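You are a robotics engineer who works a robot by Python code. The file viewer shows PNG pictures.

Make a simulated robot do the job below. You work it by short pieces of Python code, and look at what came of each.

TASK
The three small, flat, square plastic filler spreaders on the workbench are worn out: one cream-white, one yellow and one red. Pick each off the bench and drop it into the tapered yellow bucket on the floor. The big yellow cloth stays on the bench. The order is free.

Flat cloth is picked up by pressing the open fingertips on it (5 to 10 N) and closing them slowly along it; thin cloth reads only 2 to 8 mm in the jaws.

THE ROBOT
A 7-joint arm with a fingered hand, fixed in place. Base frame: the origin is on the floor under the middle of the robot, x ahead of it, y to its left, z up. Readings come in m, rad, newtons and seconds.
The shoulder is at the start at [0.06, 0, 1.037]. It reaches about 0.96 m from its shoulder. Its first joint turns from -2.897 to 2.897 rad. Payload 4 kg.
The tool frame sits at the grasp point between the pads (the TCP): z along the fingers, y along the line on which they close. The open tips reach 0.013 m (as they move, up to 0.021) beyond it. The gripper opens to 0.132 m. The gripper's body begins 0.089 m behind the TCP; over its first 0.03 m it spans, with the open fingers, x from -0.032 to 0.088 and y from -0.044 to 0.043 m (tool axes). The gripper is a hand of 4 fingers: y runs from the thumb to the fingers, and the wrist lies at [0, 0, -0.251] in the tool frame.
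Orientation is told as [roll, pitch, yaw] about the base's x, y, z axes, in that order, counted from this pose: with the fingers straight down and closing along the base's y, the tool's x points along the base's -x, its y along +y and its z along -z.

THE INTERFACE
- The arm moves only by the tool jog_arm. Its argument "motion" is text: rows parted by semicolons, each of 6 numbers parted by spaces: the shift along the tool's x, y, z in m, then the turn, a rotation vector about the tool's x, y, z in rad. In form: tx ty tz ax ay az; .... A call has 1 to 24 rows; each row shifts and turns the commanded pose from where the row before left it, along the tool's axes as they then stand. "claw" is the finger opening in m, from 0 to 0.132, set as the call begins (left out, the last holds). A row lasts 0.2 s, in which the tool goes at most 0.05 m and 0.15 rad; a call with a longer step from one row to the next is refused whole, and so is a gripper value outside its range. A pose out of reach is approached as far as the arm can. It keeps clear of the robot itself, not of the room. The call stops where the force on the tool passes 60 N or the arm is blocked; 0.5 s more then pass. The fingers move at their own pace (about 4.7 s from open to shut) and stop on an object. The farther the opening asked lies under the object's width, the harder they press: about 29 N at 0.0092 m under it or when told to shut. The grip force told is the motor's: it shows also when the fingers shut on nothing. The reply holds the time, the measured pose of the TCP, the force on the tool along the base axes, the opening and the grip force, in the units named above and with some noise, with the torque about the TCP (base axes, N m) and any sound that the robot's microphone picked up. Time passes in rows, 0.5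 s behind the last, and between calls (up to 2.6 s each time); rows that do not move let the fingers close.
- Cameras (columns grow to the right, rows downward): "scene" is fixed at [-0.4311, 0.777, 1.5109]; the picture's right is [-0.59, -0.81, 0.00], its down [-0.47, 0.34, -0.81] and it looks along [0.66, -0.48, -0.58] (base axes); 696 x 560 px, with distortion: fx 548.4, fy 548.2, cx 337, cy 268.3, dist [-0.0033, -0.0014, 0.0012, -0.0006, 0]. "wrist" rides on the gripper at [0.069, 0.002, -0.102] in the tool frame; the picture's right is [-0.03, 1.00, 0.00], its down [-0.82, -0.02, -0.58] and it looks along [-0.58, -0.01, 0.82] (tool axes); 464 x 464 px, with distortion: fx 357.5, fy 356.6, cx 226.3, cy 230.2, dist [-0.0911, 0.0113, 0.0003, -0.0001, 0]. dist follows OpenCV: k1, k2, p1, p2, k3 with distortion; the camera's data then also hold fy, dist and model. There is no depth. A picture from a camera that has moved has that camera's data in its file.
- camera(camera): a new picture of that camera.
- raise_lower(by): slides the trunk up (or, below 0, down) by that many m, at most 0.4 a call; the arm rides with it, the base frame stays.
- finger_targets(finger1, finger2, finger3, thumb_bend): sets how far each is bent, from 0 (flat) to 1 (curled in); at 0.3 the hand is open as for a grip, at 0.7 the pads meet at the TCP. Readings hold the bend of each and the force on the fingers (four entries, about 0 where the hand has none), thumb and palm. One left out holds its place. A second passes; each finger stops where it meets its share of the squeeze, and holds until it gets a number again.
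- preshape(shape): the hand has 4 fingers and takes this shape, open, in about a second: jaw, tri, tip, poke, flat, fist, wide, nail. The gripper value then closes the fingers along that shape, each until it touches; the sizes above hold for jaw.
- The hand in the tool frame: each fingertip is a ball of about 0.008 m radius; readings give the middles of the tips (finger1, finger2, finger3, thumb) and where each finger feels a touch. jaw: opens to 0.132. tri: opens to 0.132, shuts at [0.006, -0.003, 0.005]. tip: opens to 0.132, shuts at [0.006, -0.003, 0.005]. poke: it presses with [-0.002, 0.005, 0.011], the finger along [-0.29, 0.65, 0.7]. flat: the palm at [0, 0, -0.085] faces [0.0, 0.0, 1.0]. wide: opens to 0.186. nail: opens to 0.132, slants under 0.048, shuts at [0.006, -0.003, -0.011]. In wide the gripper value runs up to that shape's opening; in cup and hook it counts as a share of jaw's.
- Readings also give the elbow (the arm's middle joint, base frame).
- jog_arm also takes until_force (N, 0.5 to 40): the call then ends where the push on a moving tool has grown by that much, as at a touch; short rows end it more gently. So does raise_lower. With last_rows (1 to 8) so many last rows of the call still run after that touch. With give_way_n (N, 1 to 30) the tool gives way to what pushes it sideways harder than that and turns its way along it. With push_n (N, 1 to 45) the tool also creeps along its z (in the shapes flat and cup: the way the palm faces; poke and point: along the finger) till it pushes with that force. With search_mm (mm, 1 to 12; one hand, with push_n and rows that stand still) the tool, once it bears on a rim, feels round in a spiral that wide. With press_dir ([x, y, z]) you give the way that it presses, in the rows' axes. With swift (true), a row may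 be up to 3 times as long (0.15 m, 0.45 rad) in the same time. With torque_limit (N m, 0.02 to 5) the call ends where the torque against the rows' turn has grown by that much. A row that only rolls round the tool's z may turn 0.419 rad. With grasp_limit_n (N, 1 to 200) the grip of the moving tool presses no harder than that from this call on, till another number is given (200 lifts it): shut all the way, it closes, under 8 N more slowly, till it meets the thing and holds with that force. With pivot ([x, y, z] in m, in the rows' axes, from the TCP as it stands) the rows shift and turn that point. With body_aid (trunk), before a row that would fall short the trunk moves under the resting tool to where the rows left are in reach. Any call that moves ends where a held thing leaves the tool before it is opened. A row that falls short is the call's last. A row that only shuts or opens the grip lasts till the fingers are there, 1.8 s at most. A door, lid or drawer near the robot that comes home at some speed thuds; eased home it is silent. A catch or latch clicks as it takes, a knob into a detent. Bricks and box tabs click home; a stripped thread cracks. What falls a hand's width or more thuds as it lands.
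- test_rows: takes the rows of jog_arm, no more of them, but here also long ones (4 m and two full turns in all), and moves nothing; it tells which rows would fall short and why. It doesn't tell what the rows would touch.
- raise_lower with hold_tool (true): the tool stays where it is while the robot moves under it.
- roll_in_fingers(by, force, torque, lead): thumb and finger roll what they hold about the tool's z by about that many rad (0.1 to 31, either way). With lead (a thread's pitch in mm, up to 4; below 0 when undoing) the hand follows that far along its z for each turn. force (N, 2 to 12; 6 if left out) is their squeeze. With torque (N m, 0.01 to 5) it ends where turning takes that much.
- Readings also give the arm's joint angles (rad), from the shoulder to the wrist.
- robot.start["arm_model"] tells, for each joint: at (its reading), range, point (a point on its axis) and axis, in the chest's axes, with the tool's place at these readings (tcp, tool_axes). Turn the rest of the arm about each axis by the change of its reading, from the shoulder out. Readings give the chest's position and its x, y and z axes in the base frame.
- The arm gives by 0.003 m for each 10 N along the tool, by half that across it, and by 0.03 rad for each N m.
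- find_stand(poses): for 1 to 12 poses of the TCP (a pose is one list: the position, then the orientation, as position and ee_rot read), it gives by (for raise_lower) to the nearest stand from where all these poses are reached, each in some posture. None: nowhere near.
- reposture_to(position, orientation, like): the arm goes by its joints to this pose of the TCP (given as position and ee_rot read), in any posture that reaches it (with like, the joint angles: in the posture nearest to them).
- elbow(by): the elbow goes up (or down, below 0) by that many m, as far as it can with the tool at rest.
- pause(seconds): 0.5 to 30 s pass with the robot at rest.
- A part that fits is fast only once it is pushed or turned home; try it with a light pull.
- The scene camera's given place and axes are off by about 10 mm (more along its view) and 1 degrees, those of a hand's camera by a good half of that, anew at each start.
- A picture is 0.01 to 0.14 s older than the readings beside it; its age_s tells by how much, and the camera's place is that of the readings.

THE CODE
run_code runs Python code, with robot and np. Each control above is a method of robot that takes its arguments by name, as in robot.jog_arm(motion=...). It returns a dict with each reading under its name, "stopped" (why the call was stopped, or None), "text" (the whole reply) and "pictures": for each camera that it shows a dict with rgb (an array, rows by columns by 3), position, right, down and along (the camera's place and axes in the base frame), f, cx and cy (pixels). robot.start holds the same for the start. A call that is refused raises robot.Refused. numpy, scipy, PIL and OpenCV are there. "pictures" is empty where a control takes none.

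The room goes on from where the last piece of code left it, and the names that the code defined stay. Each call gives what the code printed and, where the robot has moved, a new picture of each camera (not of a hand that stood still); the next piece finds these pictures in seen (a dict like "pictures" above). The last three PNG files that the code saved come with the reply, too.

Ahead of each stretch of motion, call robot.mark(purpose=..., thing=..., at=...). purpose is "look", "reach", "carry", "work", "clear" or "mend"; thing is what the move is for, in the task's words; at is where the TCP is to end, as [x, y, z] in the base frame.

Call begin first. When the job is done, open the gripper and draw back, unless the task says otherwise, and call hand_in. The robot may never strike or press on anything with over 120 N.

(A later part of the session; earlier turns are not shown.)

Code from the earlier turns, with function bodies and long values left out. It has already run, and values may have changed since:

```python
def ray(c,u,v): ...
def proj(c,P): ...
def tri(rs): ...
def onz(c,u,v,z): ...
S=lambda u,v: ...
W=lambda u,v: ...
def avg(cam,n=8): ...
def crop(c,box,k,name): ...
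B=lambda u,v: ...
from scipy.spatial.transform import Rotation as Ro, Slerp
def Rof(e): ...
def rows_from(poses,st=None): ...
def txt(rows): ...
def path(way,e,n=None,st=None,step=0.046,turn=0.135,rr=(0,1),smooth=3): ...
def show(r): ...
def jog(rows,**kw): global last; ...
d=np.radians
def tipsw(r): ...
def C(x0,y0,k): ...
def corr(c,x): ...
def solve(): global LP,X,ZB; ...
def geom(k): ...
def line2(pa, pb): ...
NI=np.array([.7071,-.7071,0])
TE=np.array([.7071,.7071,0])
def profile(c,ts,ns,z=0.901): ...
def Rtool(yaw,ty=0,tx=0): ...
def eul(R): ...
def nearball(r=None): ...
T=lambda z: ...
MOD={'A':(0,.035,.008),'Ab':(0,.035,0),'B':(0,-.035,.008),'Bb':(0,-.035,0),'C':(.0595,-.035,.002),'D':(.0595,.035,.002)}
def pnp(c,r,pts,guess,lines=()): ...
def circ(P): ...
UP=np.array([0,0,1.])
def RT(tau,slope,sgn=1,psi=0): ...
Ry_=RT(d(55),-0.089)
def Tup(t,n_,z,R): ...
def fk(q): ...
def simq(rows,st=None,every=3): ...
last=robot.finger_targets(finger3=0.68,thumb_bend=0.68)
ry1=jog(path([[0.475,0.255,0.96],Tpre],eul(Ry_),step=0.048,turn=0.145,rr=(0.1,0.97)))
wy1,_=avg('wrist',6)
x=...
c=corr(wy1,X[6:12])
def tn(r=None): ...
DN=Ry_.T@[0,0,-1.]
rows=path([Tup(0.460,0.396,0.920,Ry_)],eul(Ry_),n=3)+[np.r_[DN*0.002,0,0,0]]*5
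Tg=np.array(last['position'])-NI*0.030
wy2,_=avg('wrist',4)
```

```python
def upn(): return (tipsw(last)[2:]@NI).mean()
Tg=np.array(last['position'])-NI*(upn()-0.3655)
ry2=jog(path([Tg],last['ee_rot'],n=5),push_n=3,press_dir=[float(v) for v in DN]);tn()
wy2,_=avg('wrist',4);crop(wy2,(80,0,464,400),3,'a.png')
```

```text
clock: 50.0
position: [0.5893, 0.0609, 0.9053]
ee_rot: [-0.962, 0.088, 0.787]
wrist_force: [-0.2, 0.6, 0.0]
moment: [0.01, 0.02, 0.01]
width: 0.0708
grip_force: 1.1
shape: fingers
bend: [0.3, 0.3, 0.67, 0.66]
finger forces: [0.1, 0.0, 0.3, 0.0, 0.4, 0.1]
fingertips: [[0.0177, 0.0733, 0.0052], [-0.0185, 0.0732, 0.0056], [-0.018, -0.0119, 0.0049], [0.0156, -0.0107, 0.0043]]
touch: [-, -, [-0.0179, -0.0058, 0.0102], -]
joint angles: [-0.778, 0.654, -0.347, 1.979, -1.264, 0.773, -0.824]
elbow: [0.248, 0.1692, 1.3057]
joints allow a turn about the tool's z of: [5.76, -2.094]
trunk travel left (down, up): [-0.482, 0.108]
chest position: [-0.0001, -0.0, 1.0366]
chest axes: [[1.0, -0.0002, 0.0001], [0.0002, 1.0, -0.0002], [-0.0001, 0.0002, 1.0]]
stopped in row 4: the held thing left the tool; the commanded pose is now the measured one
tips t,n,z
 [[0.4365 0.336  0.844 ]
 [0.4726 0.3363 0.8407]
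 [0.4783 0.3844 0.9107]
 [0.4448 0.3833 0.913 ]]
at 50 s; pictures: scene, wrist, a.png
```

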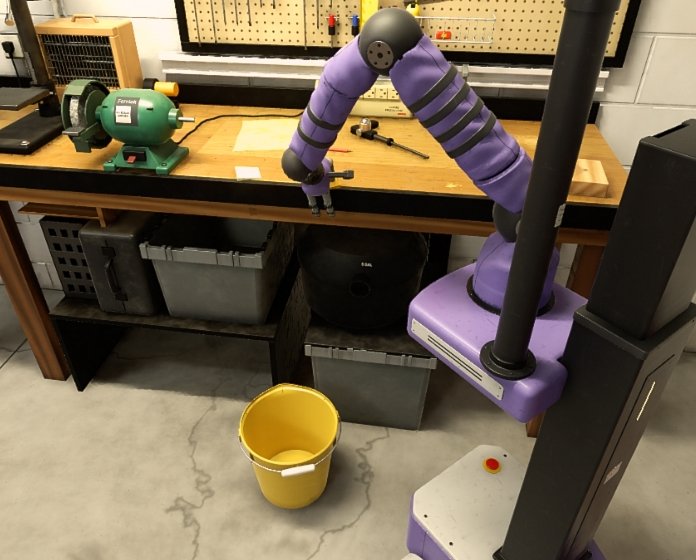

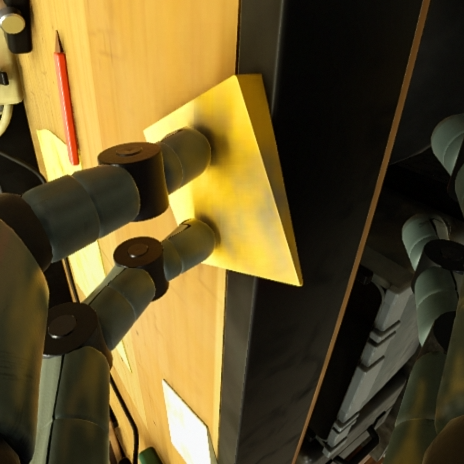

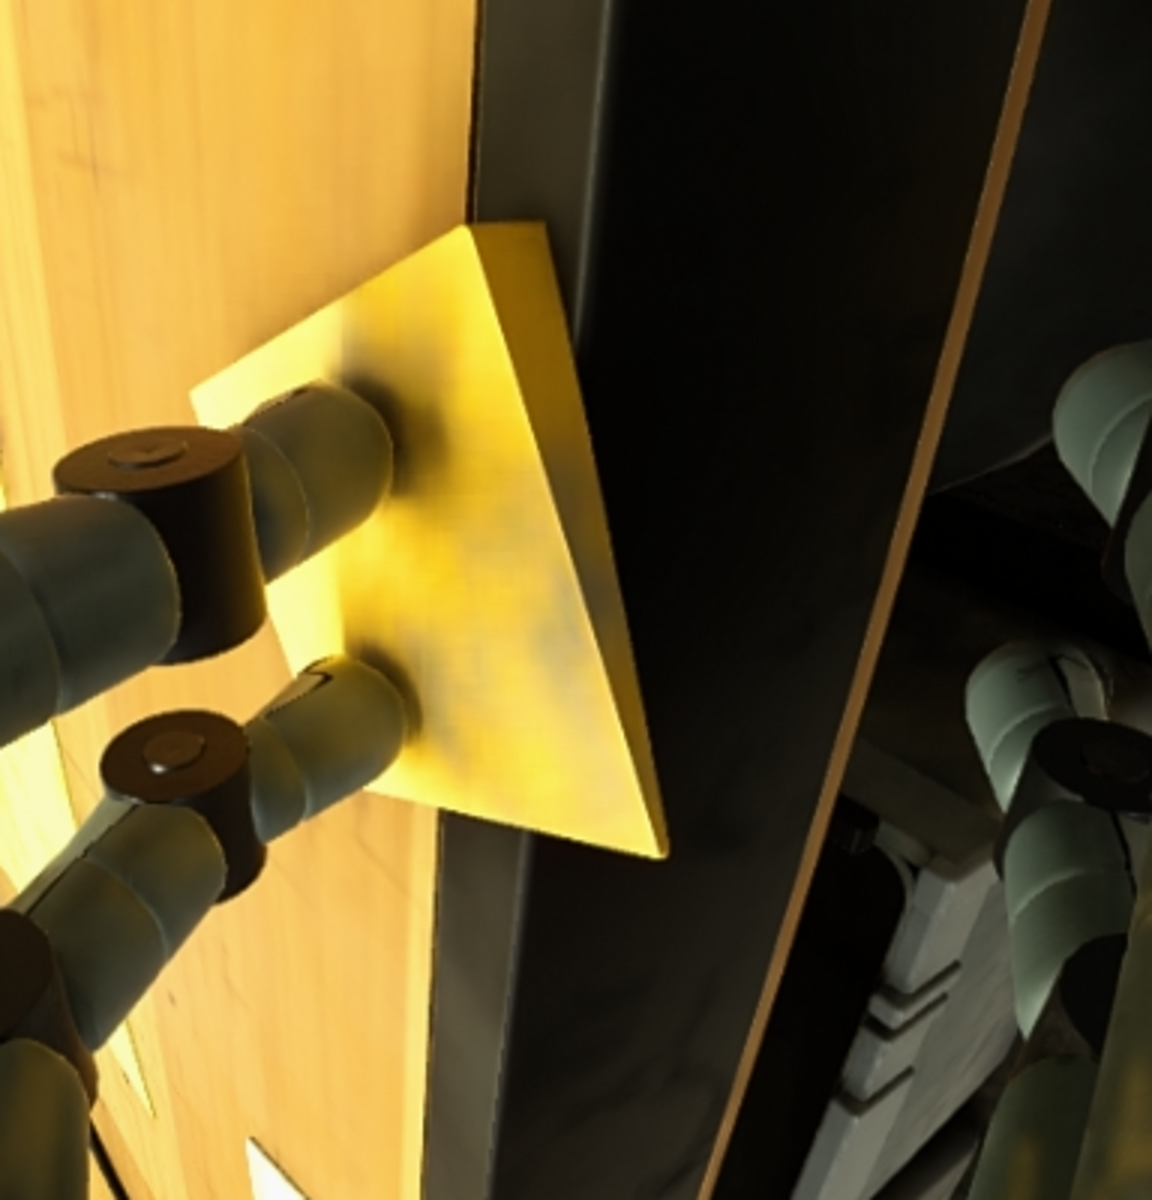

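```python
W3=C(80,0,3)
x=pnp(wy2,ry2,{'A':W3(468,226),'Ab':W3(545,222),'B':W3(189,393),'D':W3(659,858)},x,[(('C','D'),W3(380,792))])
def plate(x):
    Rm=Ro.from_rotvec(x[3:]).as_matrix()
    for k,v in dict(MOD,com=(.024,0,.003)).items():
        P=x[:3]+Rm@v
        if len(k)!=2:print(k,round(P@TE,4),round(P@NI,4),round(P[2],4))
plate(x);c=corr(wy2,X[6:12]);print(onz(c,*W3(607,100),.901)@NI,onz(c,*W3(515,1000),.901)@NI)
```

```text
res [ 0.7  0.3 -0.7 -0.4  0.1 -0.  -0.   0.1 -0. ] origin [0.5893 0.0258 0.9002] n 0.39847589837201264 rpy [-0.4  0.7 71.4]
tips in plate frame [[ 29.9  55.6 -55.4]
 [ 62.1  39.3 -58.4]
 [ 44.9  -6.8  11. ]
 [ 15.4   9.1  13.1]]
A 0.4194 0.367 0.9079
B 0.4506 0.4297 0.9084
C 0.5038 0.4033 0.9016
D 0.4727 0.3406 0.9012
com 0.4565 0.3878 0.9028
0.3593405903138401 0.35845189482178297
at 50 s; pictures: none, as the robot has not moved
```

```python
Rn=Rof(last['ee_rot']);DN=Rn.T@[0,0,-1.];OUT=Rn.T@(-NI)
rows=[np.r_[DN*a+OUT*b,0,0,0] for a,b in [(.0014,0),(0,.003),(0,.005),(0,.005),(0,.004),(0,.002)]]
ry3=jog(rows);tn()
wy3,_=avg('wrist',4);crop(wy3,(80,0,464,400),3,'a.png')
```

```text
clock: 51.7
position: [0.575, 0.0756, 0.9045]
ee_rot: [-0.963, 0.086, 0.786]
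wrist_force: [0.7, 0.3, 3.4]
moment: [-0.06, -0.01, 0.01]
width: 0.0706
grip_force: 1.8
shape: fingers
bend: [0.3, 0.3, 0.68, 0.69]
finger forces: [0.0, 0.1, 1.4, 0.0, 2.3, 0.1]
fingertips: [[0.0177, 0.0733, 0.0052], [-0.0185, 0.0732, 0.0056], [-0.0183, -0.0108, 0.0064], [0.0185, -0.0126, 0.0055]]
touch: [-, -, [-0.0185, -0.0061, 0.0103], [0.0185, -0.007, 0.0104]]
joint angles: [-0.812, 0.646, -0.333, 2.0, -1.25, 0.799, -0.801]
elbow: [0.2442, 0.1725, 1.3121]
joints allow a turn about the tool's z of: [5.76, -2.269]
trunk travel left (down, up): [-0.482, 0.108]
chest position: [0.0, -0.0001, 1.0367]
chest axes: [[1.0, -0.0002, -0.0001], [0.0002, 1.0, -0.0001], [0.0001, 0.0001, 1.0]]
tips t,n,z
 [[0.437  0.3156 0.8431]
 [0.473  0.3159 0.8399]
 [0.4787 0.3645 0.9081]
 [0.4422 0.3648 0.9133]]
at 52 s; pictures: scene, wrist, a.png
```

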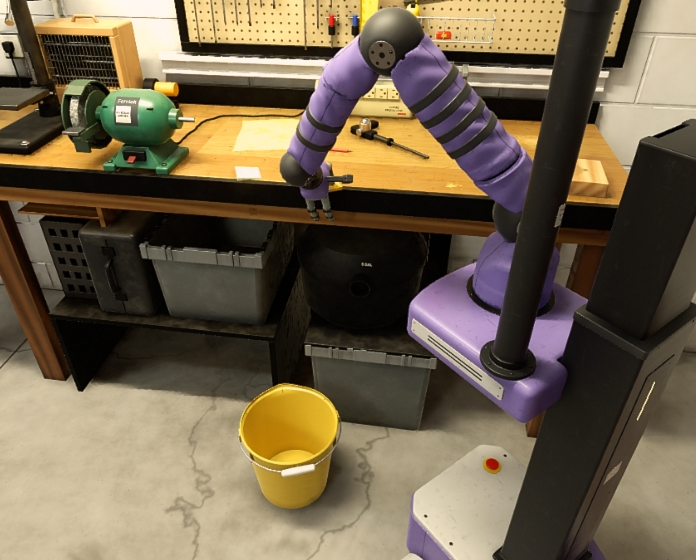

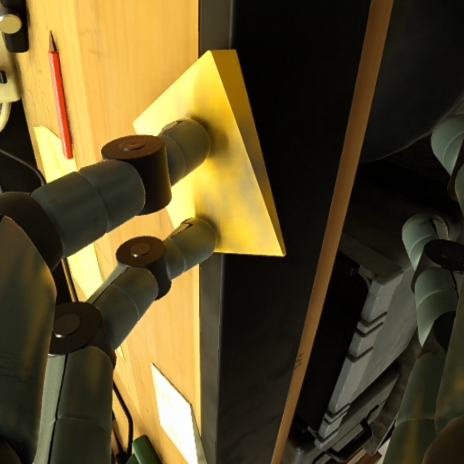

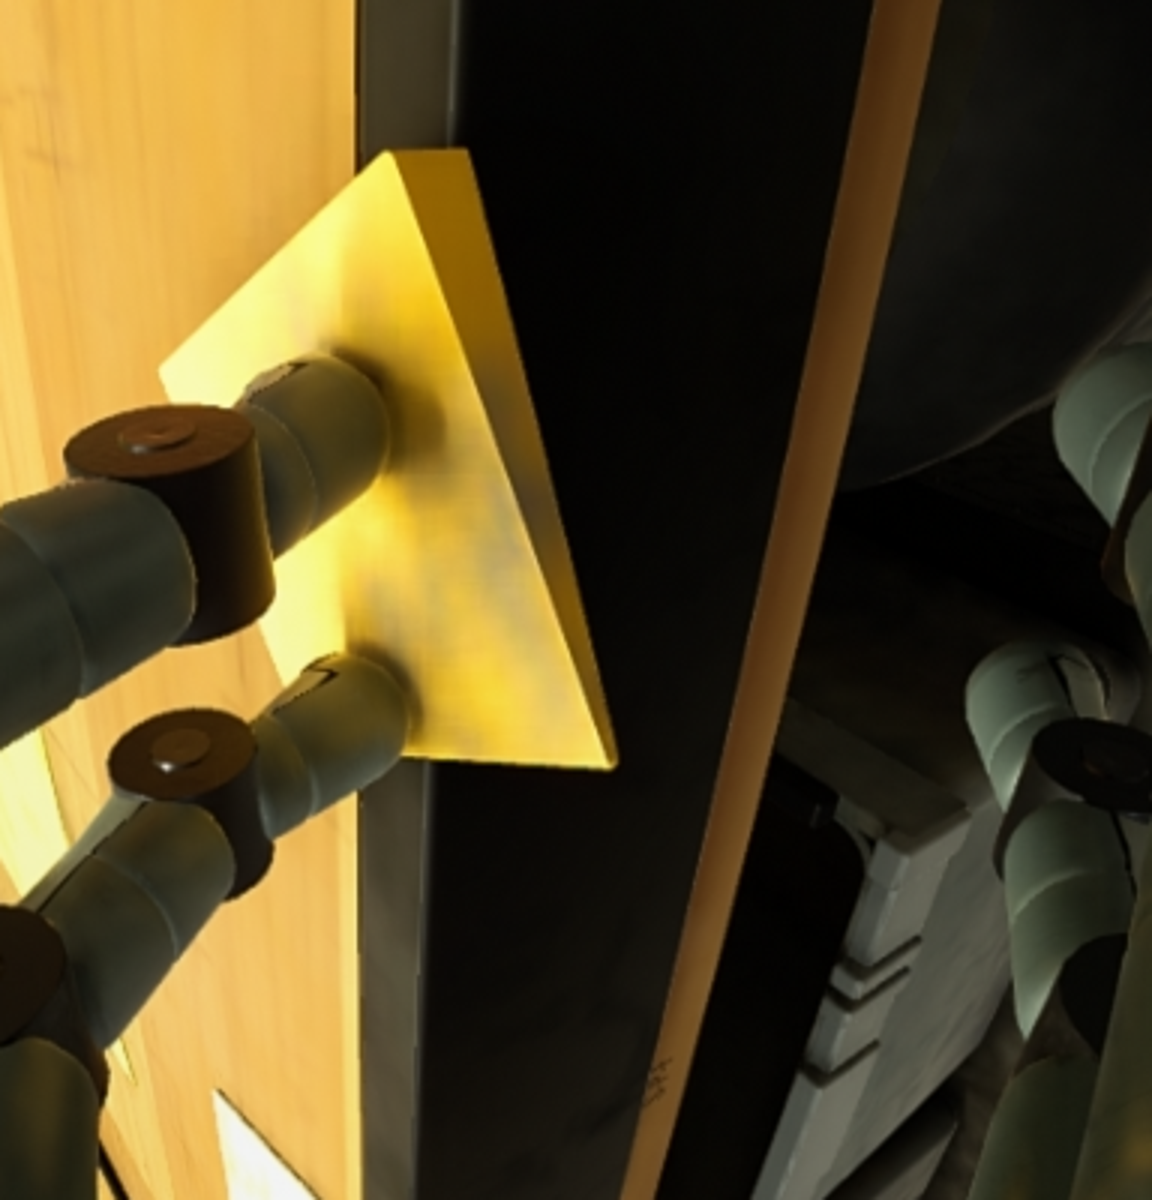

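```python
x=pnp(wy3,ry3,{'A':W3(388,150),'Ab':W3(467,149),'B':W3(158,372),'D':W3(610,770)},x,[(('C','D'),W3(410,757))])
plate(x);c=corr(wy3,X[6:12]);print(onz(c,*W3(458,80),.901)@NI,onz(c,*W3(425,1000),.901)@NI)
Rm=Ro.from_rotvec(x[3:]).as_matrix()
for yy in (0.012,0.008):
    L=np.array(last['position'])+np.array([[.018,yy,.0055],[-.018,yy,.0055]])@Rof(last['ee_rot']).T
    print(((L-x[:3])@Rm*1000).round(1),L@NI)
```

```text
res [ 0.9  0.3 -1.  -0.4  0.1 -0.1 -0.   0.1 -0.1] origin [0.5805 0.03   0.8996] n 0.3892557781524761 rpy [-0.1  0.9 75.1]
tips in plate frame [[ 42.4  61.3 -55.7]
 [ 73.5  42.9 -58.5]
 [ 52.9  -2.2   9.4]
 [ 21.1  15.8  14. ]]
A 0.4143 0.3589 0.9075
B 0.4493 0.4195 0.9077
C 0.5008 0.3897 0.9007
D 0.4657 0.3291 0.9006
com 0.4525 0.3772 0.9022
0.3583486159197549 0.3567324507851823
[[27.4 28.6 -6. ]
 [58.5 10.7 -8.6]] [0.3508 0.3508]
[[26.5 26.5 -2.7]
 [57.6  8.6 -5.4]] [0.3531 0.3531]
at 52 s; pictures: none, as the robot has not moved
```

```python
robot.mark(purpose='reach',thing='yellow filler spreader',at=list(last['position']))
last=robot.finger_targets(finger1=0.72,finger2=0.72)
last=robot.pause(seconds=1.6);print(last['text']);tn();ry4=last
wy4,_=avg('wrist',4);crop(wy4,(80,0,464,400),3,'a.png')
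```

```text
clock: 54.6
position: [0.5749, 0.0756, 0.9044]
ee_rot: [-0.963, 0.088, 0.786]
wrist_force: [-0.9, 0.4, 1.4]
mean force: [0.3, 0.28, 1.81]
moment: [-0.03, 0.0, 0.0]
width: 0.0178
grip_force: 1.4
shape: fingers
bend: [0.61, 0.61, 0.69, 0.69]
finger forces: [0.1, 0.0, 0.4, 0.0, 1.7, 0.0]
fingertips: [[0.0187, 0.0219, 0.0085], [-0.0178, 0.0229, 0.0091], [-0.0186, -0.0104, 0.0047], [0.0184, -0.0104, 0.006]]
touch: [-, -, [-0.0187, -0.0049, 0.0092], [0.0187, -0.006, 0.0105]]
joint angles: [-0.812, 0.646, -0.333, 2.0, -1.248, 0.801, -0.803]
elbow: [0.2442, 0.1725, 1.3121]
trunk travel left (down, up): [-0.482, 0.108]
chest position: [0.0, -0.0001, 1.0367]
chest axes: [[1.0, -0.0002, 0.0], [0.0002, 1.0, -0.0001], [0.0, 0.0001, 1.0]]
tips t,n,z
 [[0.4393 0.3475 0.8833]
 [0.4756 0.3474 0.8789]
 [0.479  0.3628 0.9086]
 [0.4421 0.3639 0.9111]]
at 55 s; pictures: scene, wrist, a.png
```

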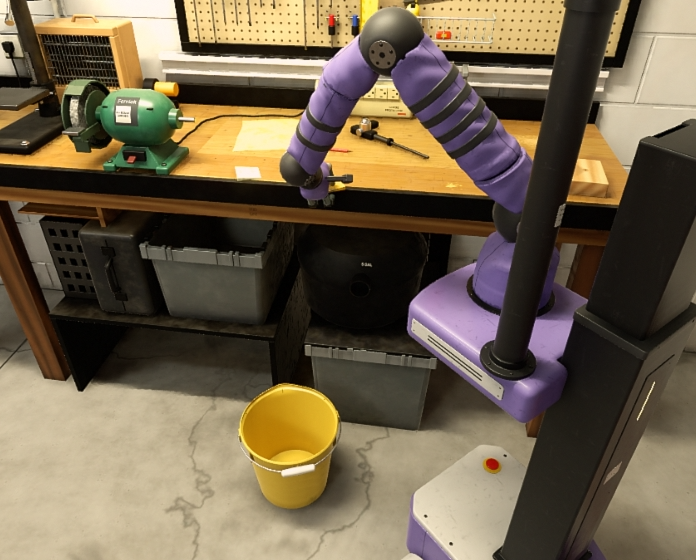

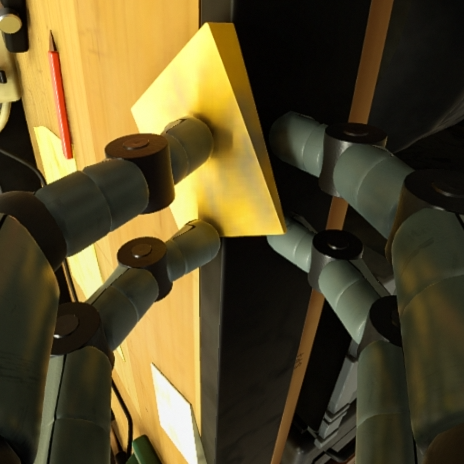

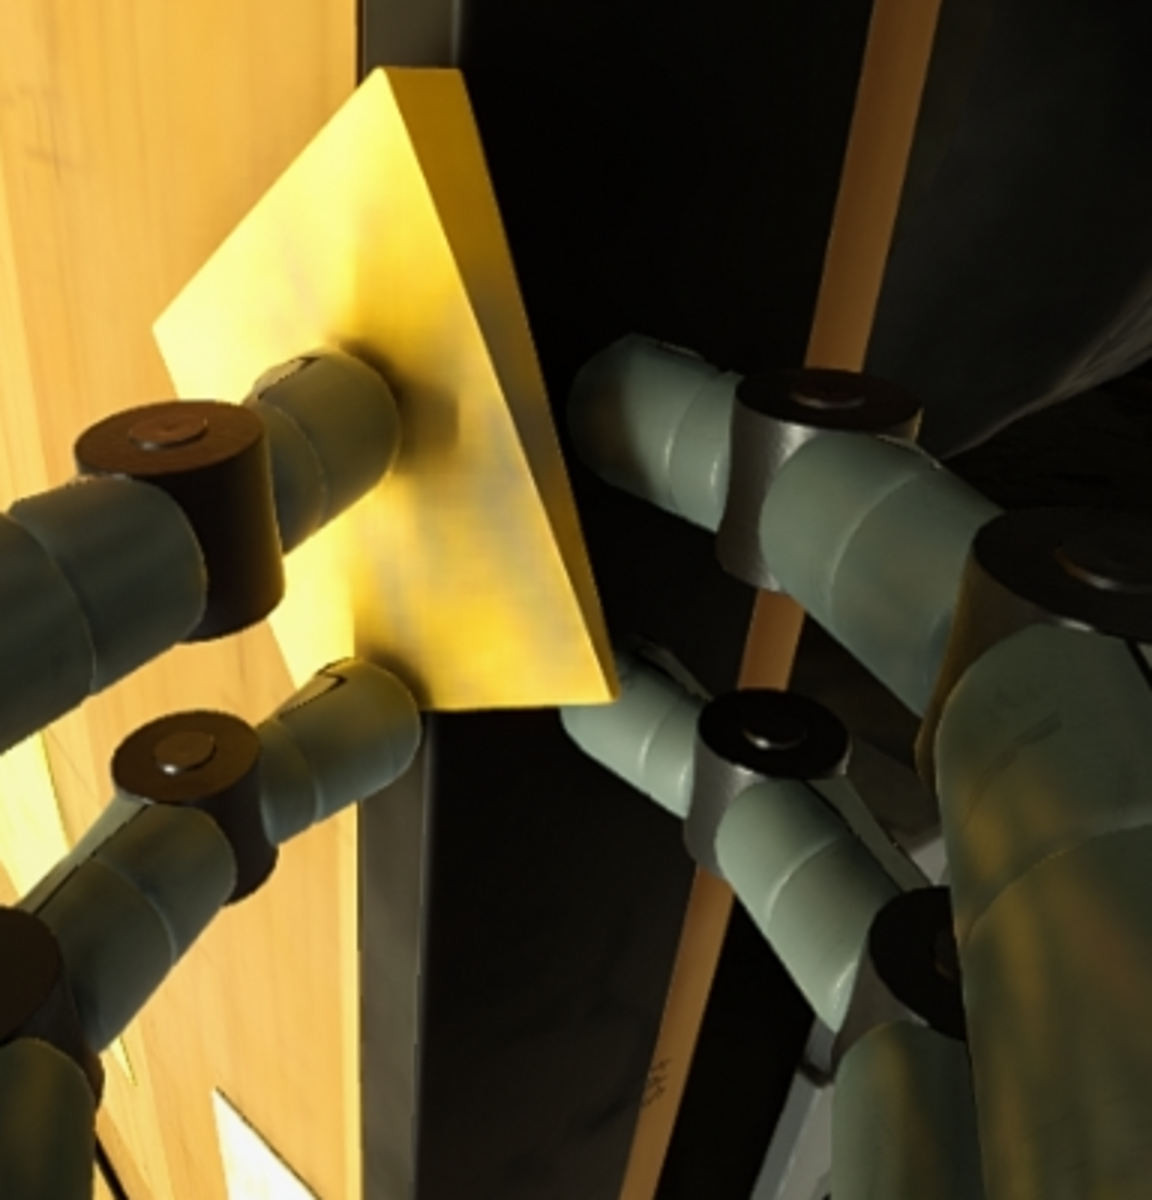

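```python
x=pnp(wy4,ry4,{'A':W3(381,66),'Ab':W3(461,69),'B':W3(152,328),'D':W3(611,703)},x,[(('C','D'),W3(430,711))])
plate(x)
Rm=Ro.from_rotvec(x[3:]).as_matrix()
L=np.array(last['position'])+np.array([[.018,.013,.0055],[-.018,.011,.0055]])@Rof(last['ee_rot']).T
print(((L-x[:3])@Rm*1000).round(1),L@NI)
wy5,r=avg('wrist',2);crop(wy5,(80,0,464,400),3,'a.png')
```

```text
res [ 0.9  0.3 -0.8 -0.5  0.   0.2 -0.1  0.2  0.2] origin [0.5771 0.0245 0.8993] n 0.39078187406898873 rpy [-0.2  0.7 75.8]
tips in plate frame [[ 34.3  30.  -15.5]
 [ 65.6  11.6 -19.6]
 [ 60.3  -3.5  10. ]
 [ 28.   14.5  12.2]]
A 0.4075 0.3607 0.9072
B 0.4434 0.4208 0.9074
C 0.4944 0.3903 0.9007
D 0.4585 0.3302 0.9005
com 0.446 0.3785 0.902
[[34.2 27.  -6.6]
 [64.5  7.6 -7.8]] [0.3502 0.3513]
at 55 s; pictures: a.png
```

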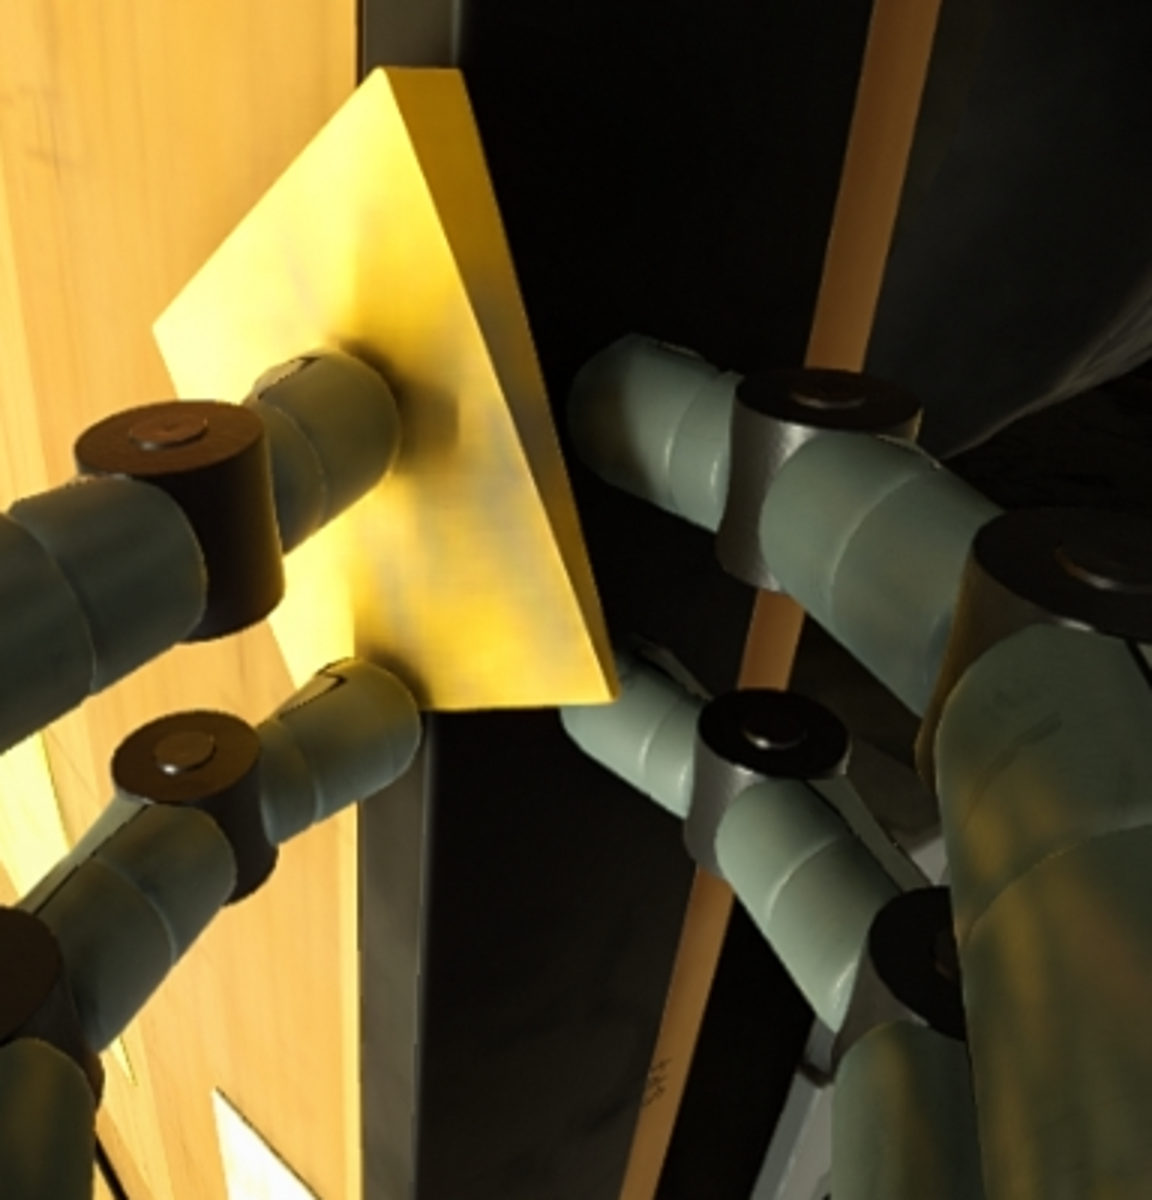

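```python
ry5=jog([[0]*6]*3,claw=0.0,grasp_limit_n=10);tn()
wy5,r=avg('wrist',4);crop(wy5,(80,0,464,400),3,'a.png')
```

```text
clock: 56.1
position: [0.5752, 0.076, 0.9049]
ee_rot: [-0.965, 0.087, 0.787]
wrist_force: [-2.2, 1.8, 2.0]
mean force: [-1.1, 1.17, 1.06]
moment: [-0.03, -0.12, 0.04]
width: 0.0041
grip_force: 10.4
shape: jaw
bend: [0.69, 0.71, 0.69, 0.68]
finger forces: [8.4, 6.6, 7.3, 0.0, 7.2, 0.0]
fingertips: [[0.0177, 0.0098, 0.006], [-0.0187, 0.0065, 0.0041], [-0.0177, -0.0096, 0.005], [0.0191, -0.01, 0.005]]
touch: [[0.0186, 0.0051, 0.0039], [-0.0162, 0.0037, 0.0089], [-0.015, -0.0083, 0.0127], [0.0191, -0.0044, 0.0088]]
joint angles: [-0.813, 0.646, -0.335, 2.002, -1.251, 0.799, -0.798]
elbow: [0.2402, 0.1723, 1.3134]
joints allow a turn about the tool's z of: [5.76, -2.269]
trunk travel left (down, up): [-0.482, 0.108]
chest position: [-0.0002, -0.0, 1.0367]
chest axes: [[1.0, -0.0001, 0.0001], [0.0001, 1.0, -0.0002], [-0.0001, 0.0002, 1.0]]
tips t,n,z
 [[0.4418 0.3524 0.895 ]
 [0.4784 0.3526 0.8956]
 [0.4786 0.3625 0.9084]
 [0.4419 0.3628 0.9119]]
at 56 s; pictures: scene, wrist, a.png
```

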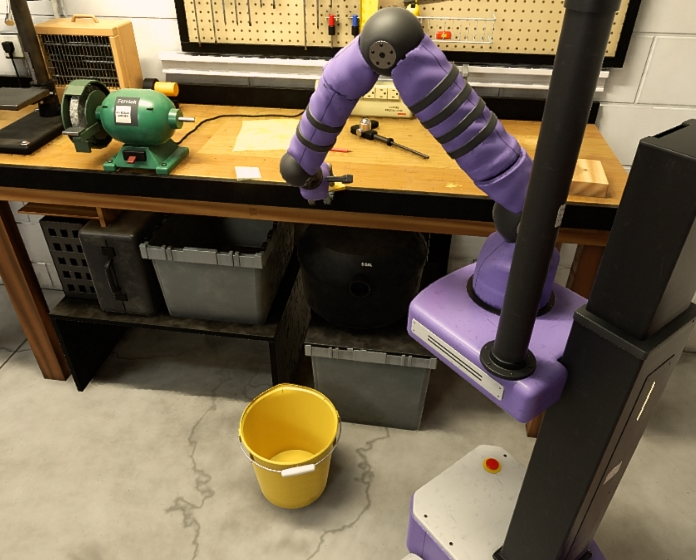

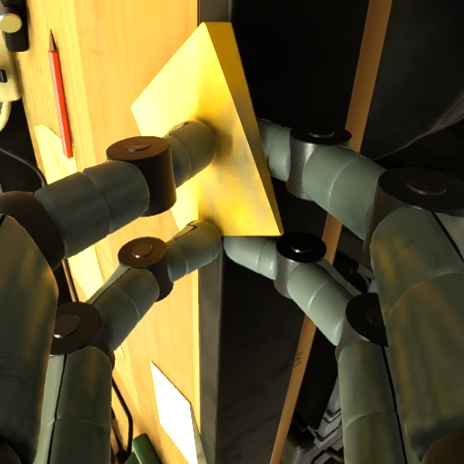

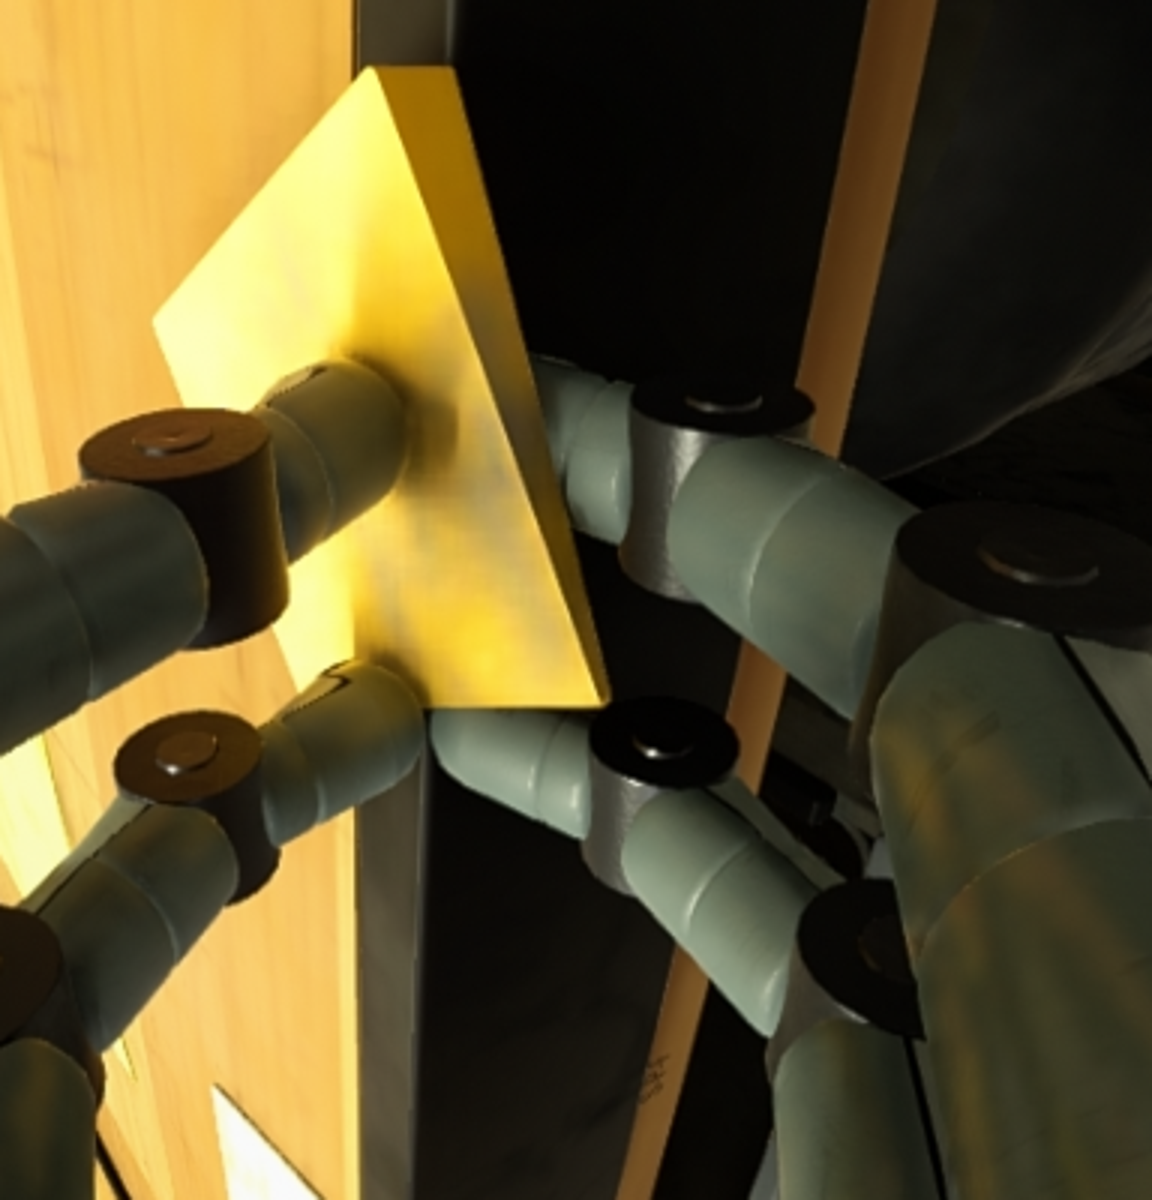

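```python
Rn=Rof(last['ee_rot']);DN=Rn.T@[0,0,-1.];OUT=Rn.T@(-NI)
robot.mark(purpose='carry',thing='yellow filler spreader',at=list(np.array(last['position'])+UP*0.05+NI*0.005))
rows=[np.r_[-DN*a+OUT*b,0,0,0] for a,b in [(.003,0.0012),(.005,0),(.007,0),(.008,-.001),(.009,-.002),(.009,-.002),(.009,-.001)]]
ry6=jog(rows);tn()
wy6,r=avg('wrist',4);crop(wy6,(80,0,464,400),3,'a.png')
```

```text
clock: 58.0
position: [0.5794, 0.0705, 0.9566]
ee_rot: [-0.961, 0.089, 0.788]
wrist_force: [0.0, 0.3, -0.9]
moment: [0.0, 0.0, -0.01]
width: 0.005
grip_force: 6.8
shape: jaw
bend: [0.71, 0.72, 0.72, 0.68]
finger forces: [5.6, 2.1, 2.0, 0.0, 5.4, 0.1]
fingertips: [[0.0182, 0.007, 0.0055], [-0.0181, 0.0042, 0.0033], [-0.0177, -0.0058, 0.0026], [0.0187, -0.0106, 0.004]]
touch: [[0.0185, 0.0008, 0.0037], [-0.0142, 0.0005, 0.0046], [-0.0143, -0.0025, 0.0048], [0.0188, -0.0037, 0.0051]]
joint angles: [-0.791, 0.536, -0.323, 1.981, -1.194, 0.852, -0.951]
elbow: [0.223, 0.1459, 1.3368]
joints allow a turn about the tool's z of: [5.934, -2.094]
trunk travel left (down, up): [-0.482, 0.108]
chest position: [0.0002, -0.0001, 1.0366]
chest axes: [[1.0, -0.0001, -0.0002], [0.0001, 1.0, -0.0001], [0.0002, 0.0001, 1.0]]
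tips t,n,z
 [[0.4406 0.3604 0.9494]
 [0.4771 0.3601 0.9497]
 [0.4775 0.3652 0.9583]
 [0.4415 0.3692 0.9646]]
at 58 s; pictures: scene, wrist, a.png
```

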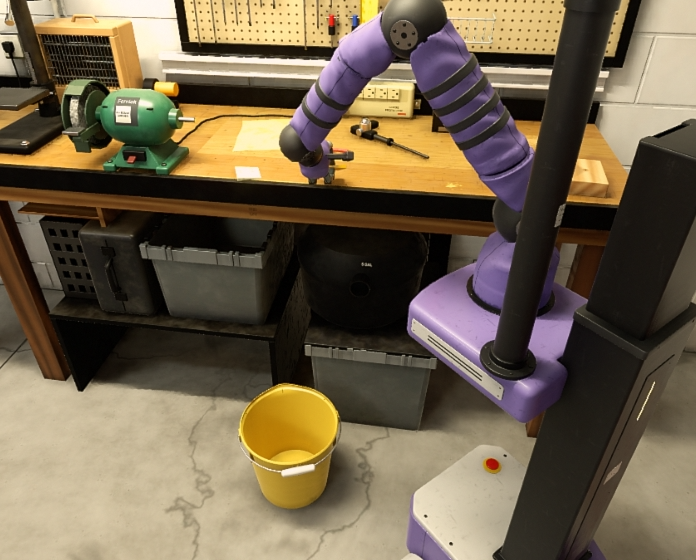

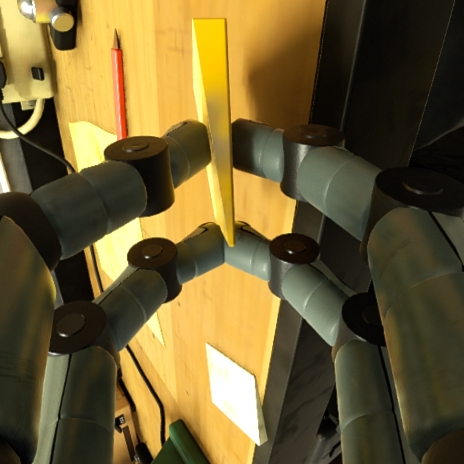

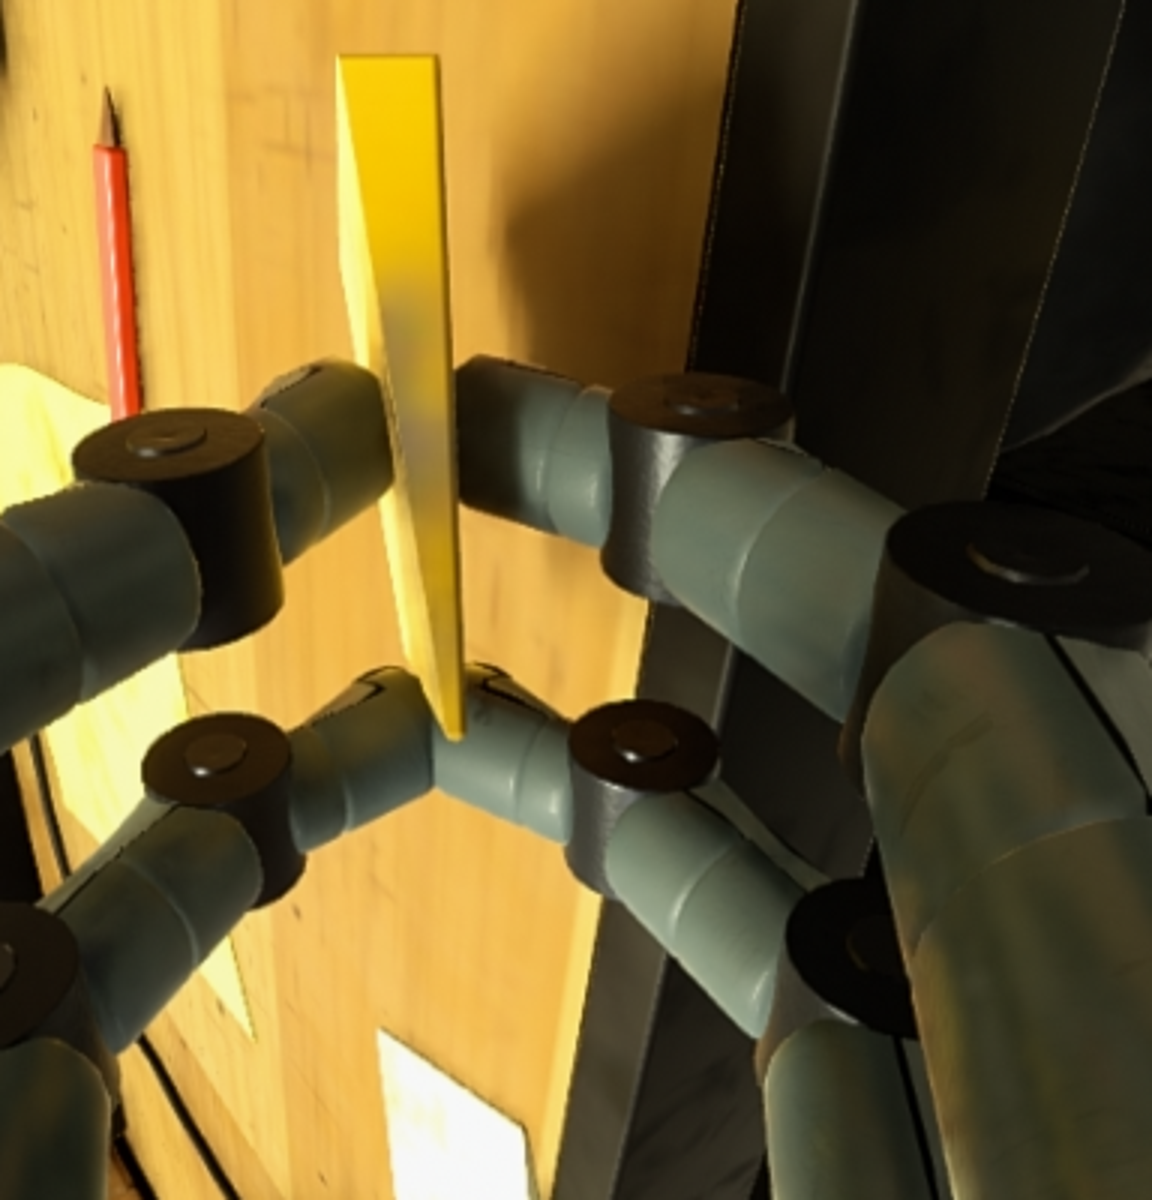

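```python
Rb=RT(d(15),0.0);Tg=np.array([0.491,0.263,0.335])-TE*0.008-NI*0.012
rows=path([[0.465,0.235,0.975],Tg],eul(Rb),step=0.046,rr=(0.2,1));print(len(rows))
t=robot.test_rows(motion=txt(rows))['text'];print(t)
if 'every row' in t:
    robot.mark(purpose='carry',thing='yellow filler spreader',at=list(Tg));jog(rows)
```

```text
19
every row is in reach
fingertips at the last pose, as now bent (base frame): [[0.461, 0.257, 0.326], [0.488, 0.281, 0.329], [0.495, 0.274, 0.332], [0.472, 0.245, 0.332]]
clock: 62.3
position: [0.4776, 0.2654, 0.3344]
ee_rot: [-0.269, 0.004, 0.79]
wrist_force: [-0.6, 0.8, 0.2]
moment: [0.02, 0.01, 0.02]
width: 0.005
grip_force: 7.0
shape: jaw
bend: [0.7, 0.72, 0.72, 0.68]
finger forces: [6.2, 0.0, 0.0, 0.0, 6.1, 0.1]
fingertips: [[0.0182, 0.007, 0.0055], [-0.0179, 0.003, 0.0028], [-0.0177, -0.0058, 0.0026], [0.0189, -0.0094, 0.0045]]
touch: [[0.0194, 0.0022, 0.0036], -, -, [0.0202, -0.0043, 0.0049]]
joint angles: [-0.627, 1.93, 0.14, 0.853, -0.958, 0.489, -0.899]
elbow: [0.329, 0.2017, 0.8695]
joints allow a turn about the tool's z of: [4.189, -2.094]
trunk travel left (down, up): [-0.482, 0.108]
chest position: [-0.0004, -0.0009, 1.0356]
chest axes: [[1.0, -0.0001, -0.0001], [0.0001, 1.0, -0.0001], [0.0001, 0.0001, 1.0]]
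at 62 s; pictures: scene, wrist
```

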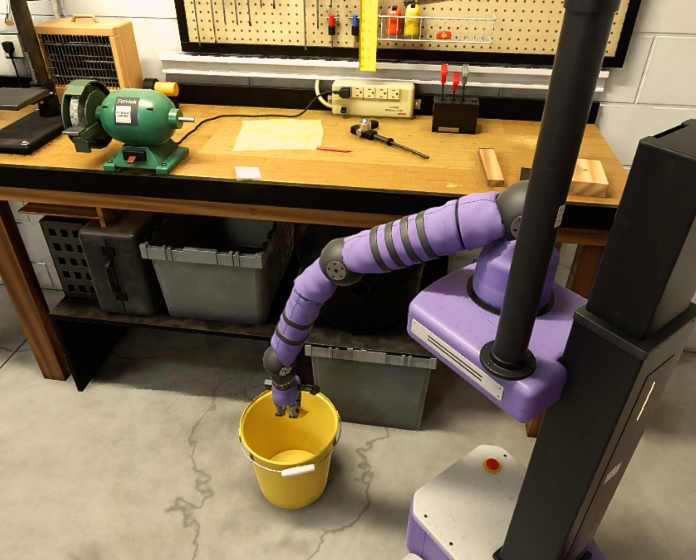

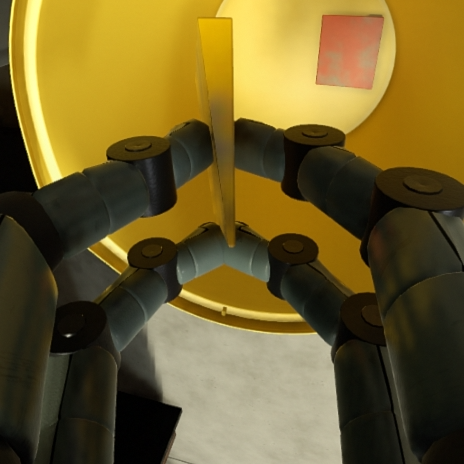

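```python
robot.mark(purpose='clear',thing='yellow filler spreader',at=list(last['position']))
jog([[0]*6]*2,claw=0.03)
c=corr(wy6,X[6:12]);crop(wy6,(180,320,300,464),8,'a.png')
```

```text
clock: 63.9
position: [0.4774, 0.2654, 0.3345]
ee_rot: [-0.269, 0.004, 0.79]
wrist_force: [0.3, 0.1, -0.7]
mean force: [0.1, 0.35, -0.12]
moment: [-0.02, 0.01, 0.0]
width: 0.0288
grip_force: 0.0
shape: jaw
bend: [0.61, 0.61, 0.61, 0.61]
finger forces: [0.0, 0.0, 0.0, 0.0, 0.0, 0.1]
fingertips: [[0.0182, 0.023, 0.0047], [-0.0183, 0.0229, 0.0045], [-0.018, -0.0222, 0.0045], [0.0189, -0.0243, 0.005]]
joint angles: [-0.628, 1.929, 0.138, 0.859, -0.96, 0.485, -0.895]
elbow: [0.3219, 0.2002, 0.8718]
joints allow a turn about the tool's z of: [4.189, -2.094]
trunk travel left (down, up): [-0.482, 0.108]
chest position: [-0.0003, -0.0009, 1.0356]
chest axes: [[1.0, -0.0002, -0.0002], [0.0002, 1.0, -0.0001], [0.0002, 0.0001, 1.0]]
heard: thud
at 64 s; pictures: scene, wrist, a.png
```

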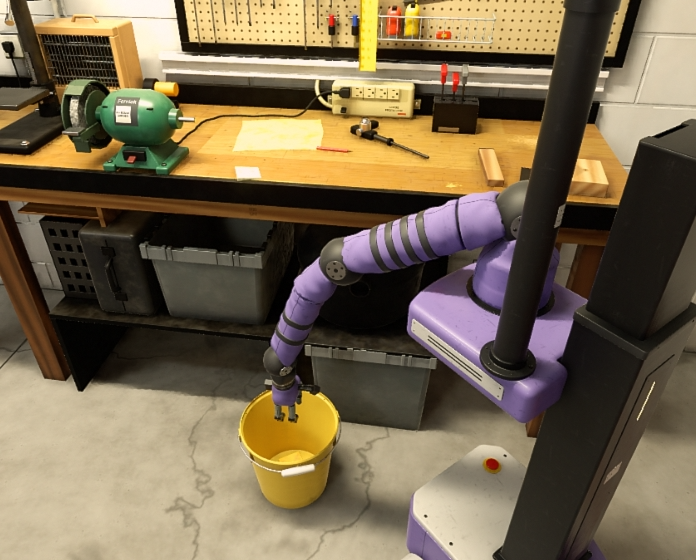

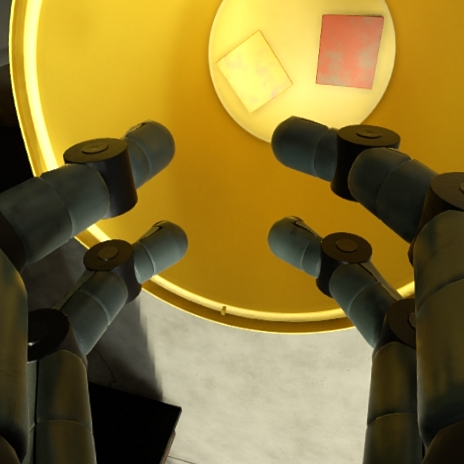

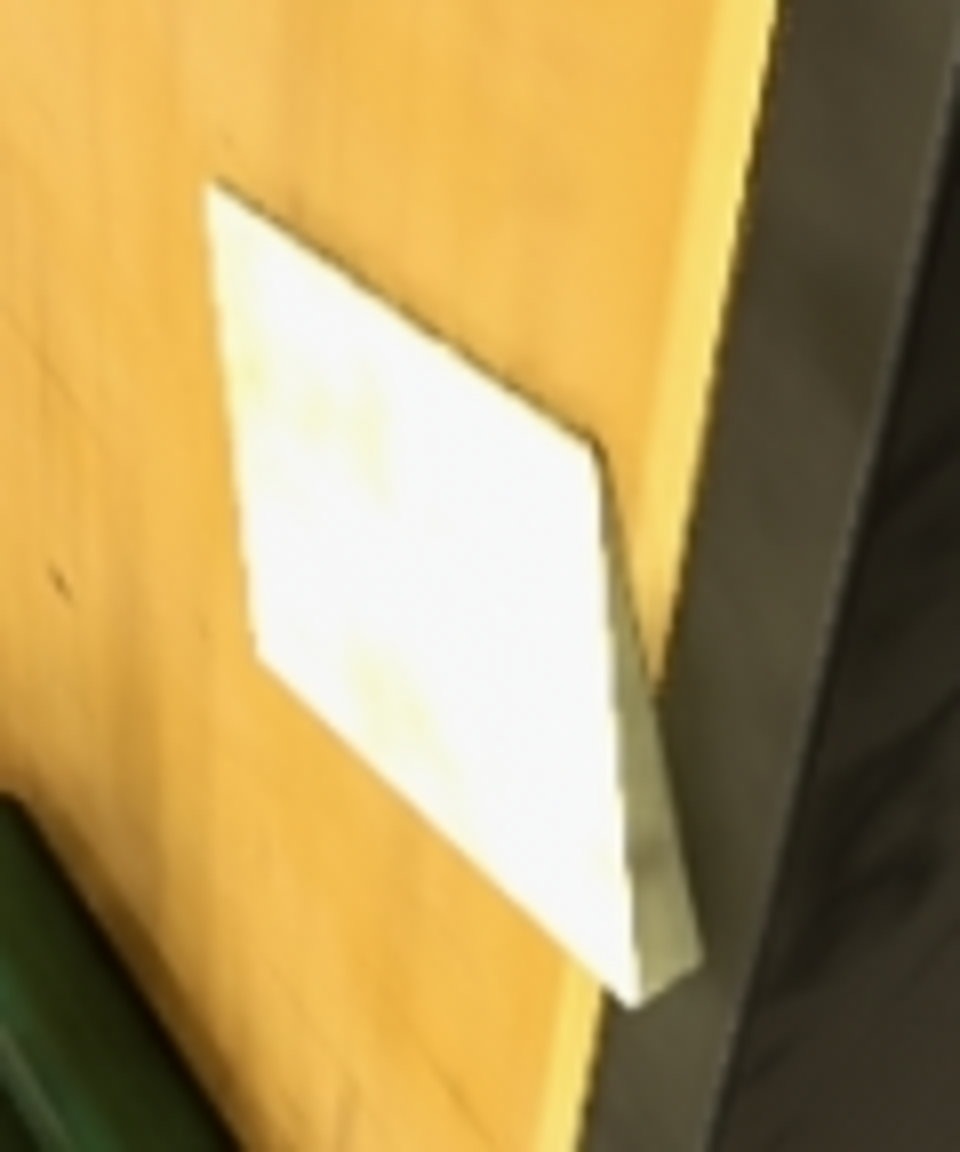

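```python
W8=C(180,320,8)
for nm,p,z in [('A',(636,1012),.909),('Ab',(703,965),.901),('B',(256,657),.909),('C',(203,178),.9025),('D',(594,450),.9025)]:
    P=onz(c,*W8(*p),z);print(nm,round(P@TE,4),round(P@NI,4))
Rw=RT(d(58),0.093);UB=np.array([0,-0.054,0.005])
Tpre=Tup(0.662,0.388,0.936,Rw);print(Tpre)
rows=path([[0.50,0.30,0.93],Tpre],eul(Rw),step=0.048,rr=(0.1,0.95));print(len(rows))
t=robot.test_rows(motion=txt(rows))['text'];print(t)
t2=robot.test_rows(motion=txt(rows_from([(Tpre,Rw),(Tup(0.662,0.404,0.913,Rw),Rw),(Tup(0.674,0.364,0.913,Rw),Rw),(TE*.676+NI*.352+UP*.906,Rw),(TE*.676+NI*.358+UP*.96,Rw)])))['text'];print(t2)
simq(rows)
if 'every row' in t and 'every row' in t2:
    robot.mark(purpose='reach',thing='cream-white filler spreader',at=list(Tpre));rw1=jog(rows,claw=0.093);tn()
    ww1,_=avg('wrist',6);crop(ww1,(0,0,464,464),3,'a.png')
```

```text
A 0.6821 0.3653
Ab 0.6816 0.365
B 0.7104 0.4305
C 0.6532 0.4528
D 0.6248 0.388
[0.7221 0.2198 0.893 ]
18
every row is in reach
fingertips at the last pose, as now bent (base frame): [[0.705, 0.211, 0.867], [0.731, 0.236, 0.871], [0.745, 0.216, 0.909], [0.719, 0.19, 0.906]]
every row is in reach
fingertips at the last pose, as now bent (base frame): [[0.715, 0.215, 0.934], [0.74, 0.241, 0.938], [0.755, 0.221, 0.976], [0.729, 0.195, 0.973]]
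0 [-0.63  1.86  0.11  0.96 -0.97  0.46 -0.86] n of elbow, wrist, tcp [0.09 0.08] 0.15 0.353
3 [-0.75  1.49 -0.01  1.39 -0.99  0.41 -0.66] n of elbow, wrist, tcp [0.06 0.06] 0.148 0.48
6 [-0.87  1.19 -0.07  1.63 -0.97  0.55 -0.6 ] n of elbow, wrist, tcp [0.01 0.02] 0.147 0.619
9 [-0.94  0.93 -0.08  1.71 -0.94  0.78 -0.67] n of elbow, wrist, tcp [-0. -0.] 0.152 0.757
12 [-0.94  0.78 -0.12  1.64 -0.94  1.   -0.82] n of elbow, wrist, tcp [0. 0.] 0.189 0.885
15 [-0.82  0.94 -0.21  1.36 -1.04  1.   -0.94] n of elbow, wrist, tcp [0.04 0.1 ] 0.307 0.901
17 [-0.74  1.03 -0.22  1.21 -1.04  0.98 -1.01] n of elbow, wrist, tcp [0.07 0.14] 0.355 0.893
clock: 68.0
position: [0.7245, 0.2161, 0.8896]
ee_rot: [-1.009, -0.09, 0.781]
wrist_force: [0.4, -0.3, -0.4]
moment: [-0.01, 0.02, 0.0]
width: 0.0909
grip_force: 0.1
shape: jaw
bend: [0.42, 0.42, 0.42, 0.43]
finger forces: [0.0, 0.0, 0.1, 0.1, 0.0, 0.1]
fingertips: [[0.0173, 0.054, 0.0045], [-0.0181, 0.054, 0.0058], [-0.0187, -0.0543, 0.0048], [0.0196, -0.0536, 0.0065]]
joint angles: [-0.73, 1.037, -0.215, 1.201, -1.037, 0.981, -1.016]
elbow: [0.3137, 0.2193, 1.1922]
joints allow a turn about the tool's z of: [5.061, -2.094]
trunk travel left (down, up): [-0.482, 0.108]
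chest position: [-0.0004, -0.0009, 1.0356]
chest axes: [[1.0, -0.0001, -0.0001], [0.0001, 1.0, -0.0001], [0.0001, 0.0001, 1.0]]
tips t,n,z
 [[0.6523 0.3345 0.8401]
 [0.6876 0.3357 0.8426]
 [0.6797 0.3925 0.9345]
 [0.6417 0.3934 0.9296]]
at 68 s; pictures: scene, wrist, a.png
```

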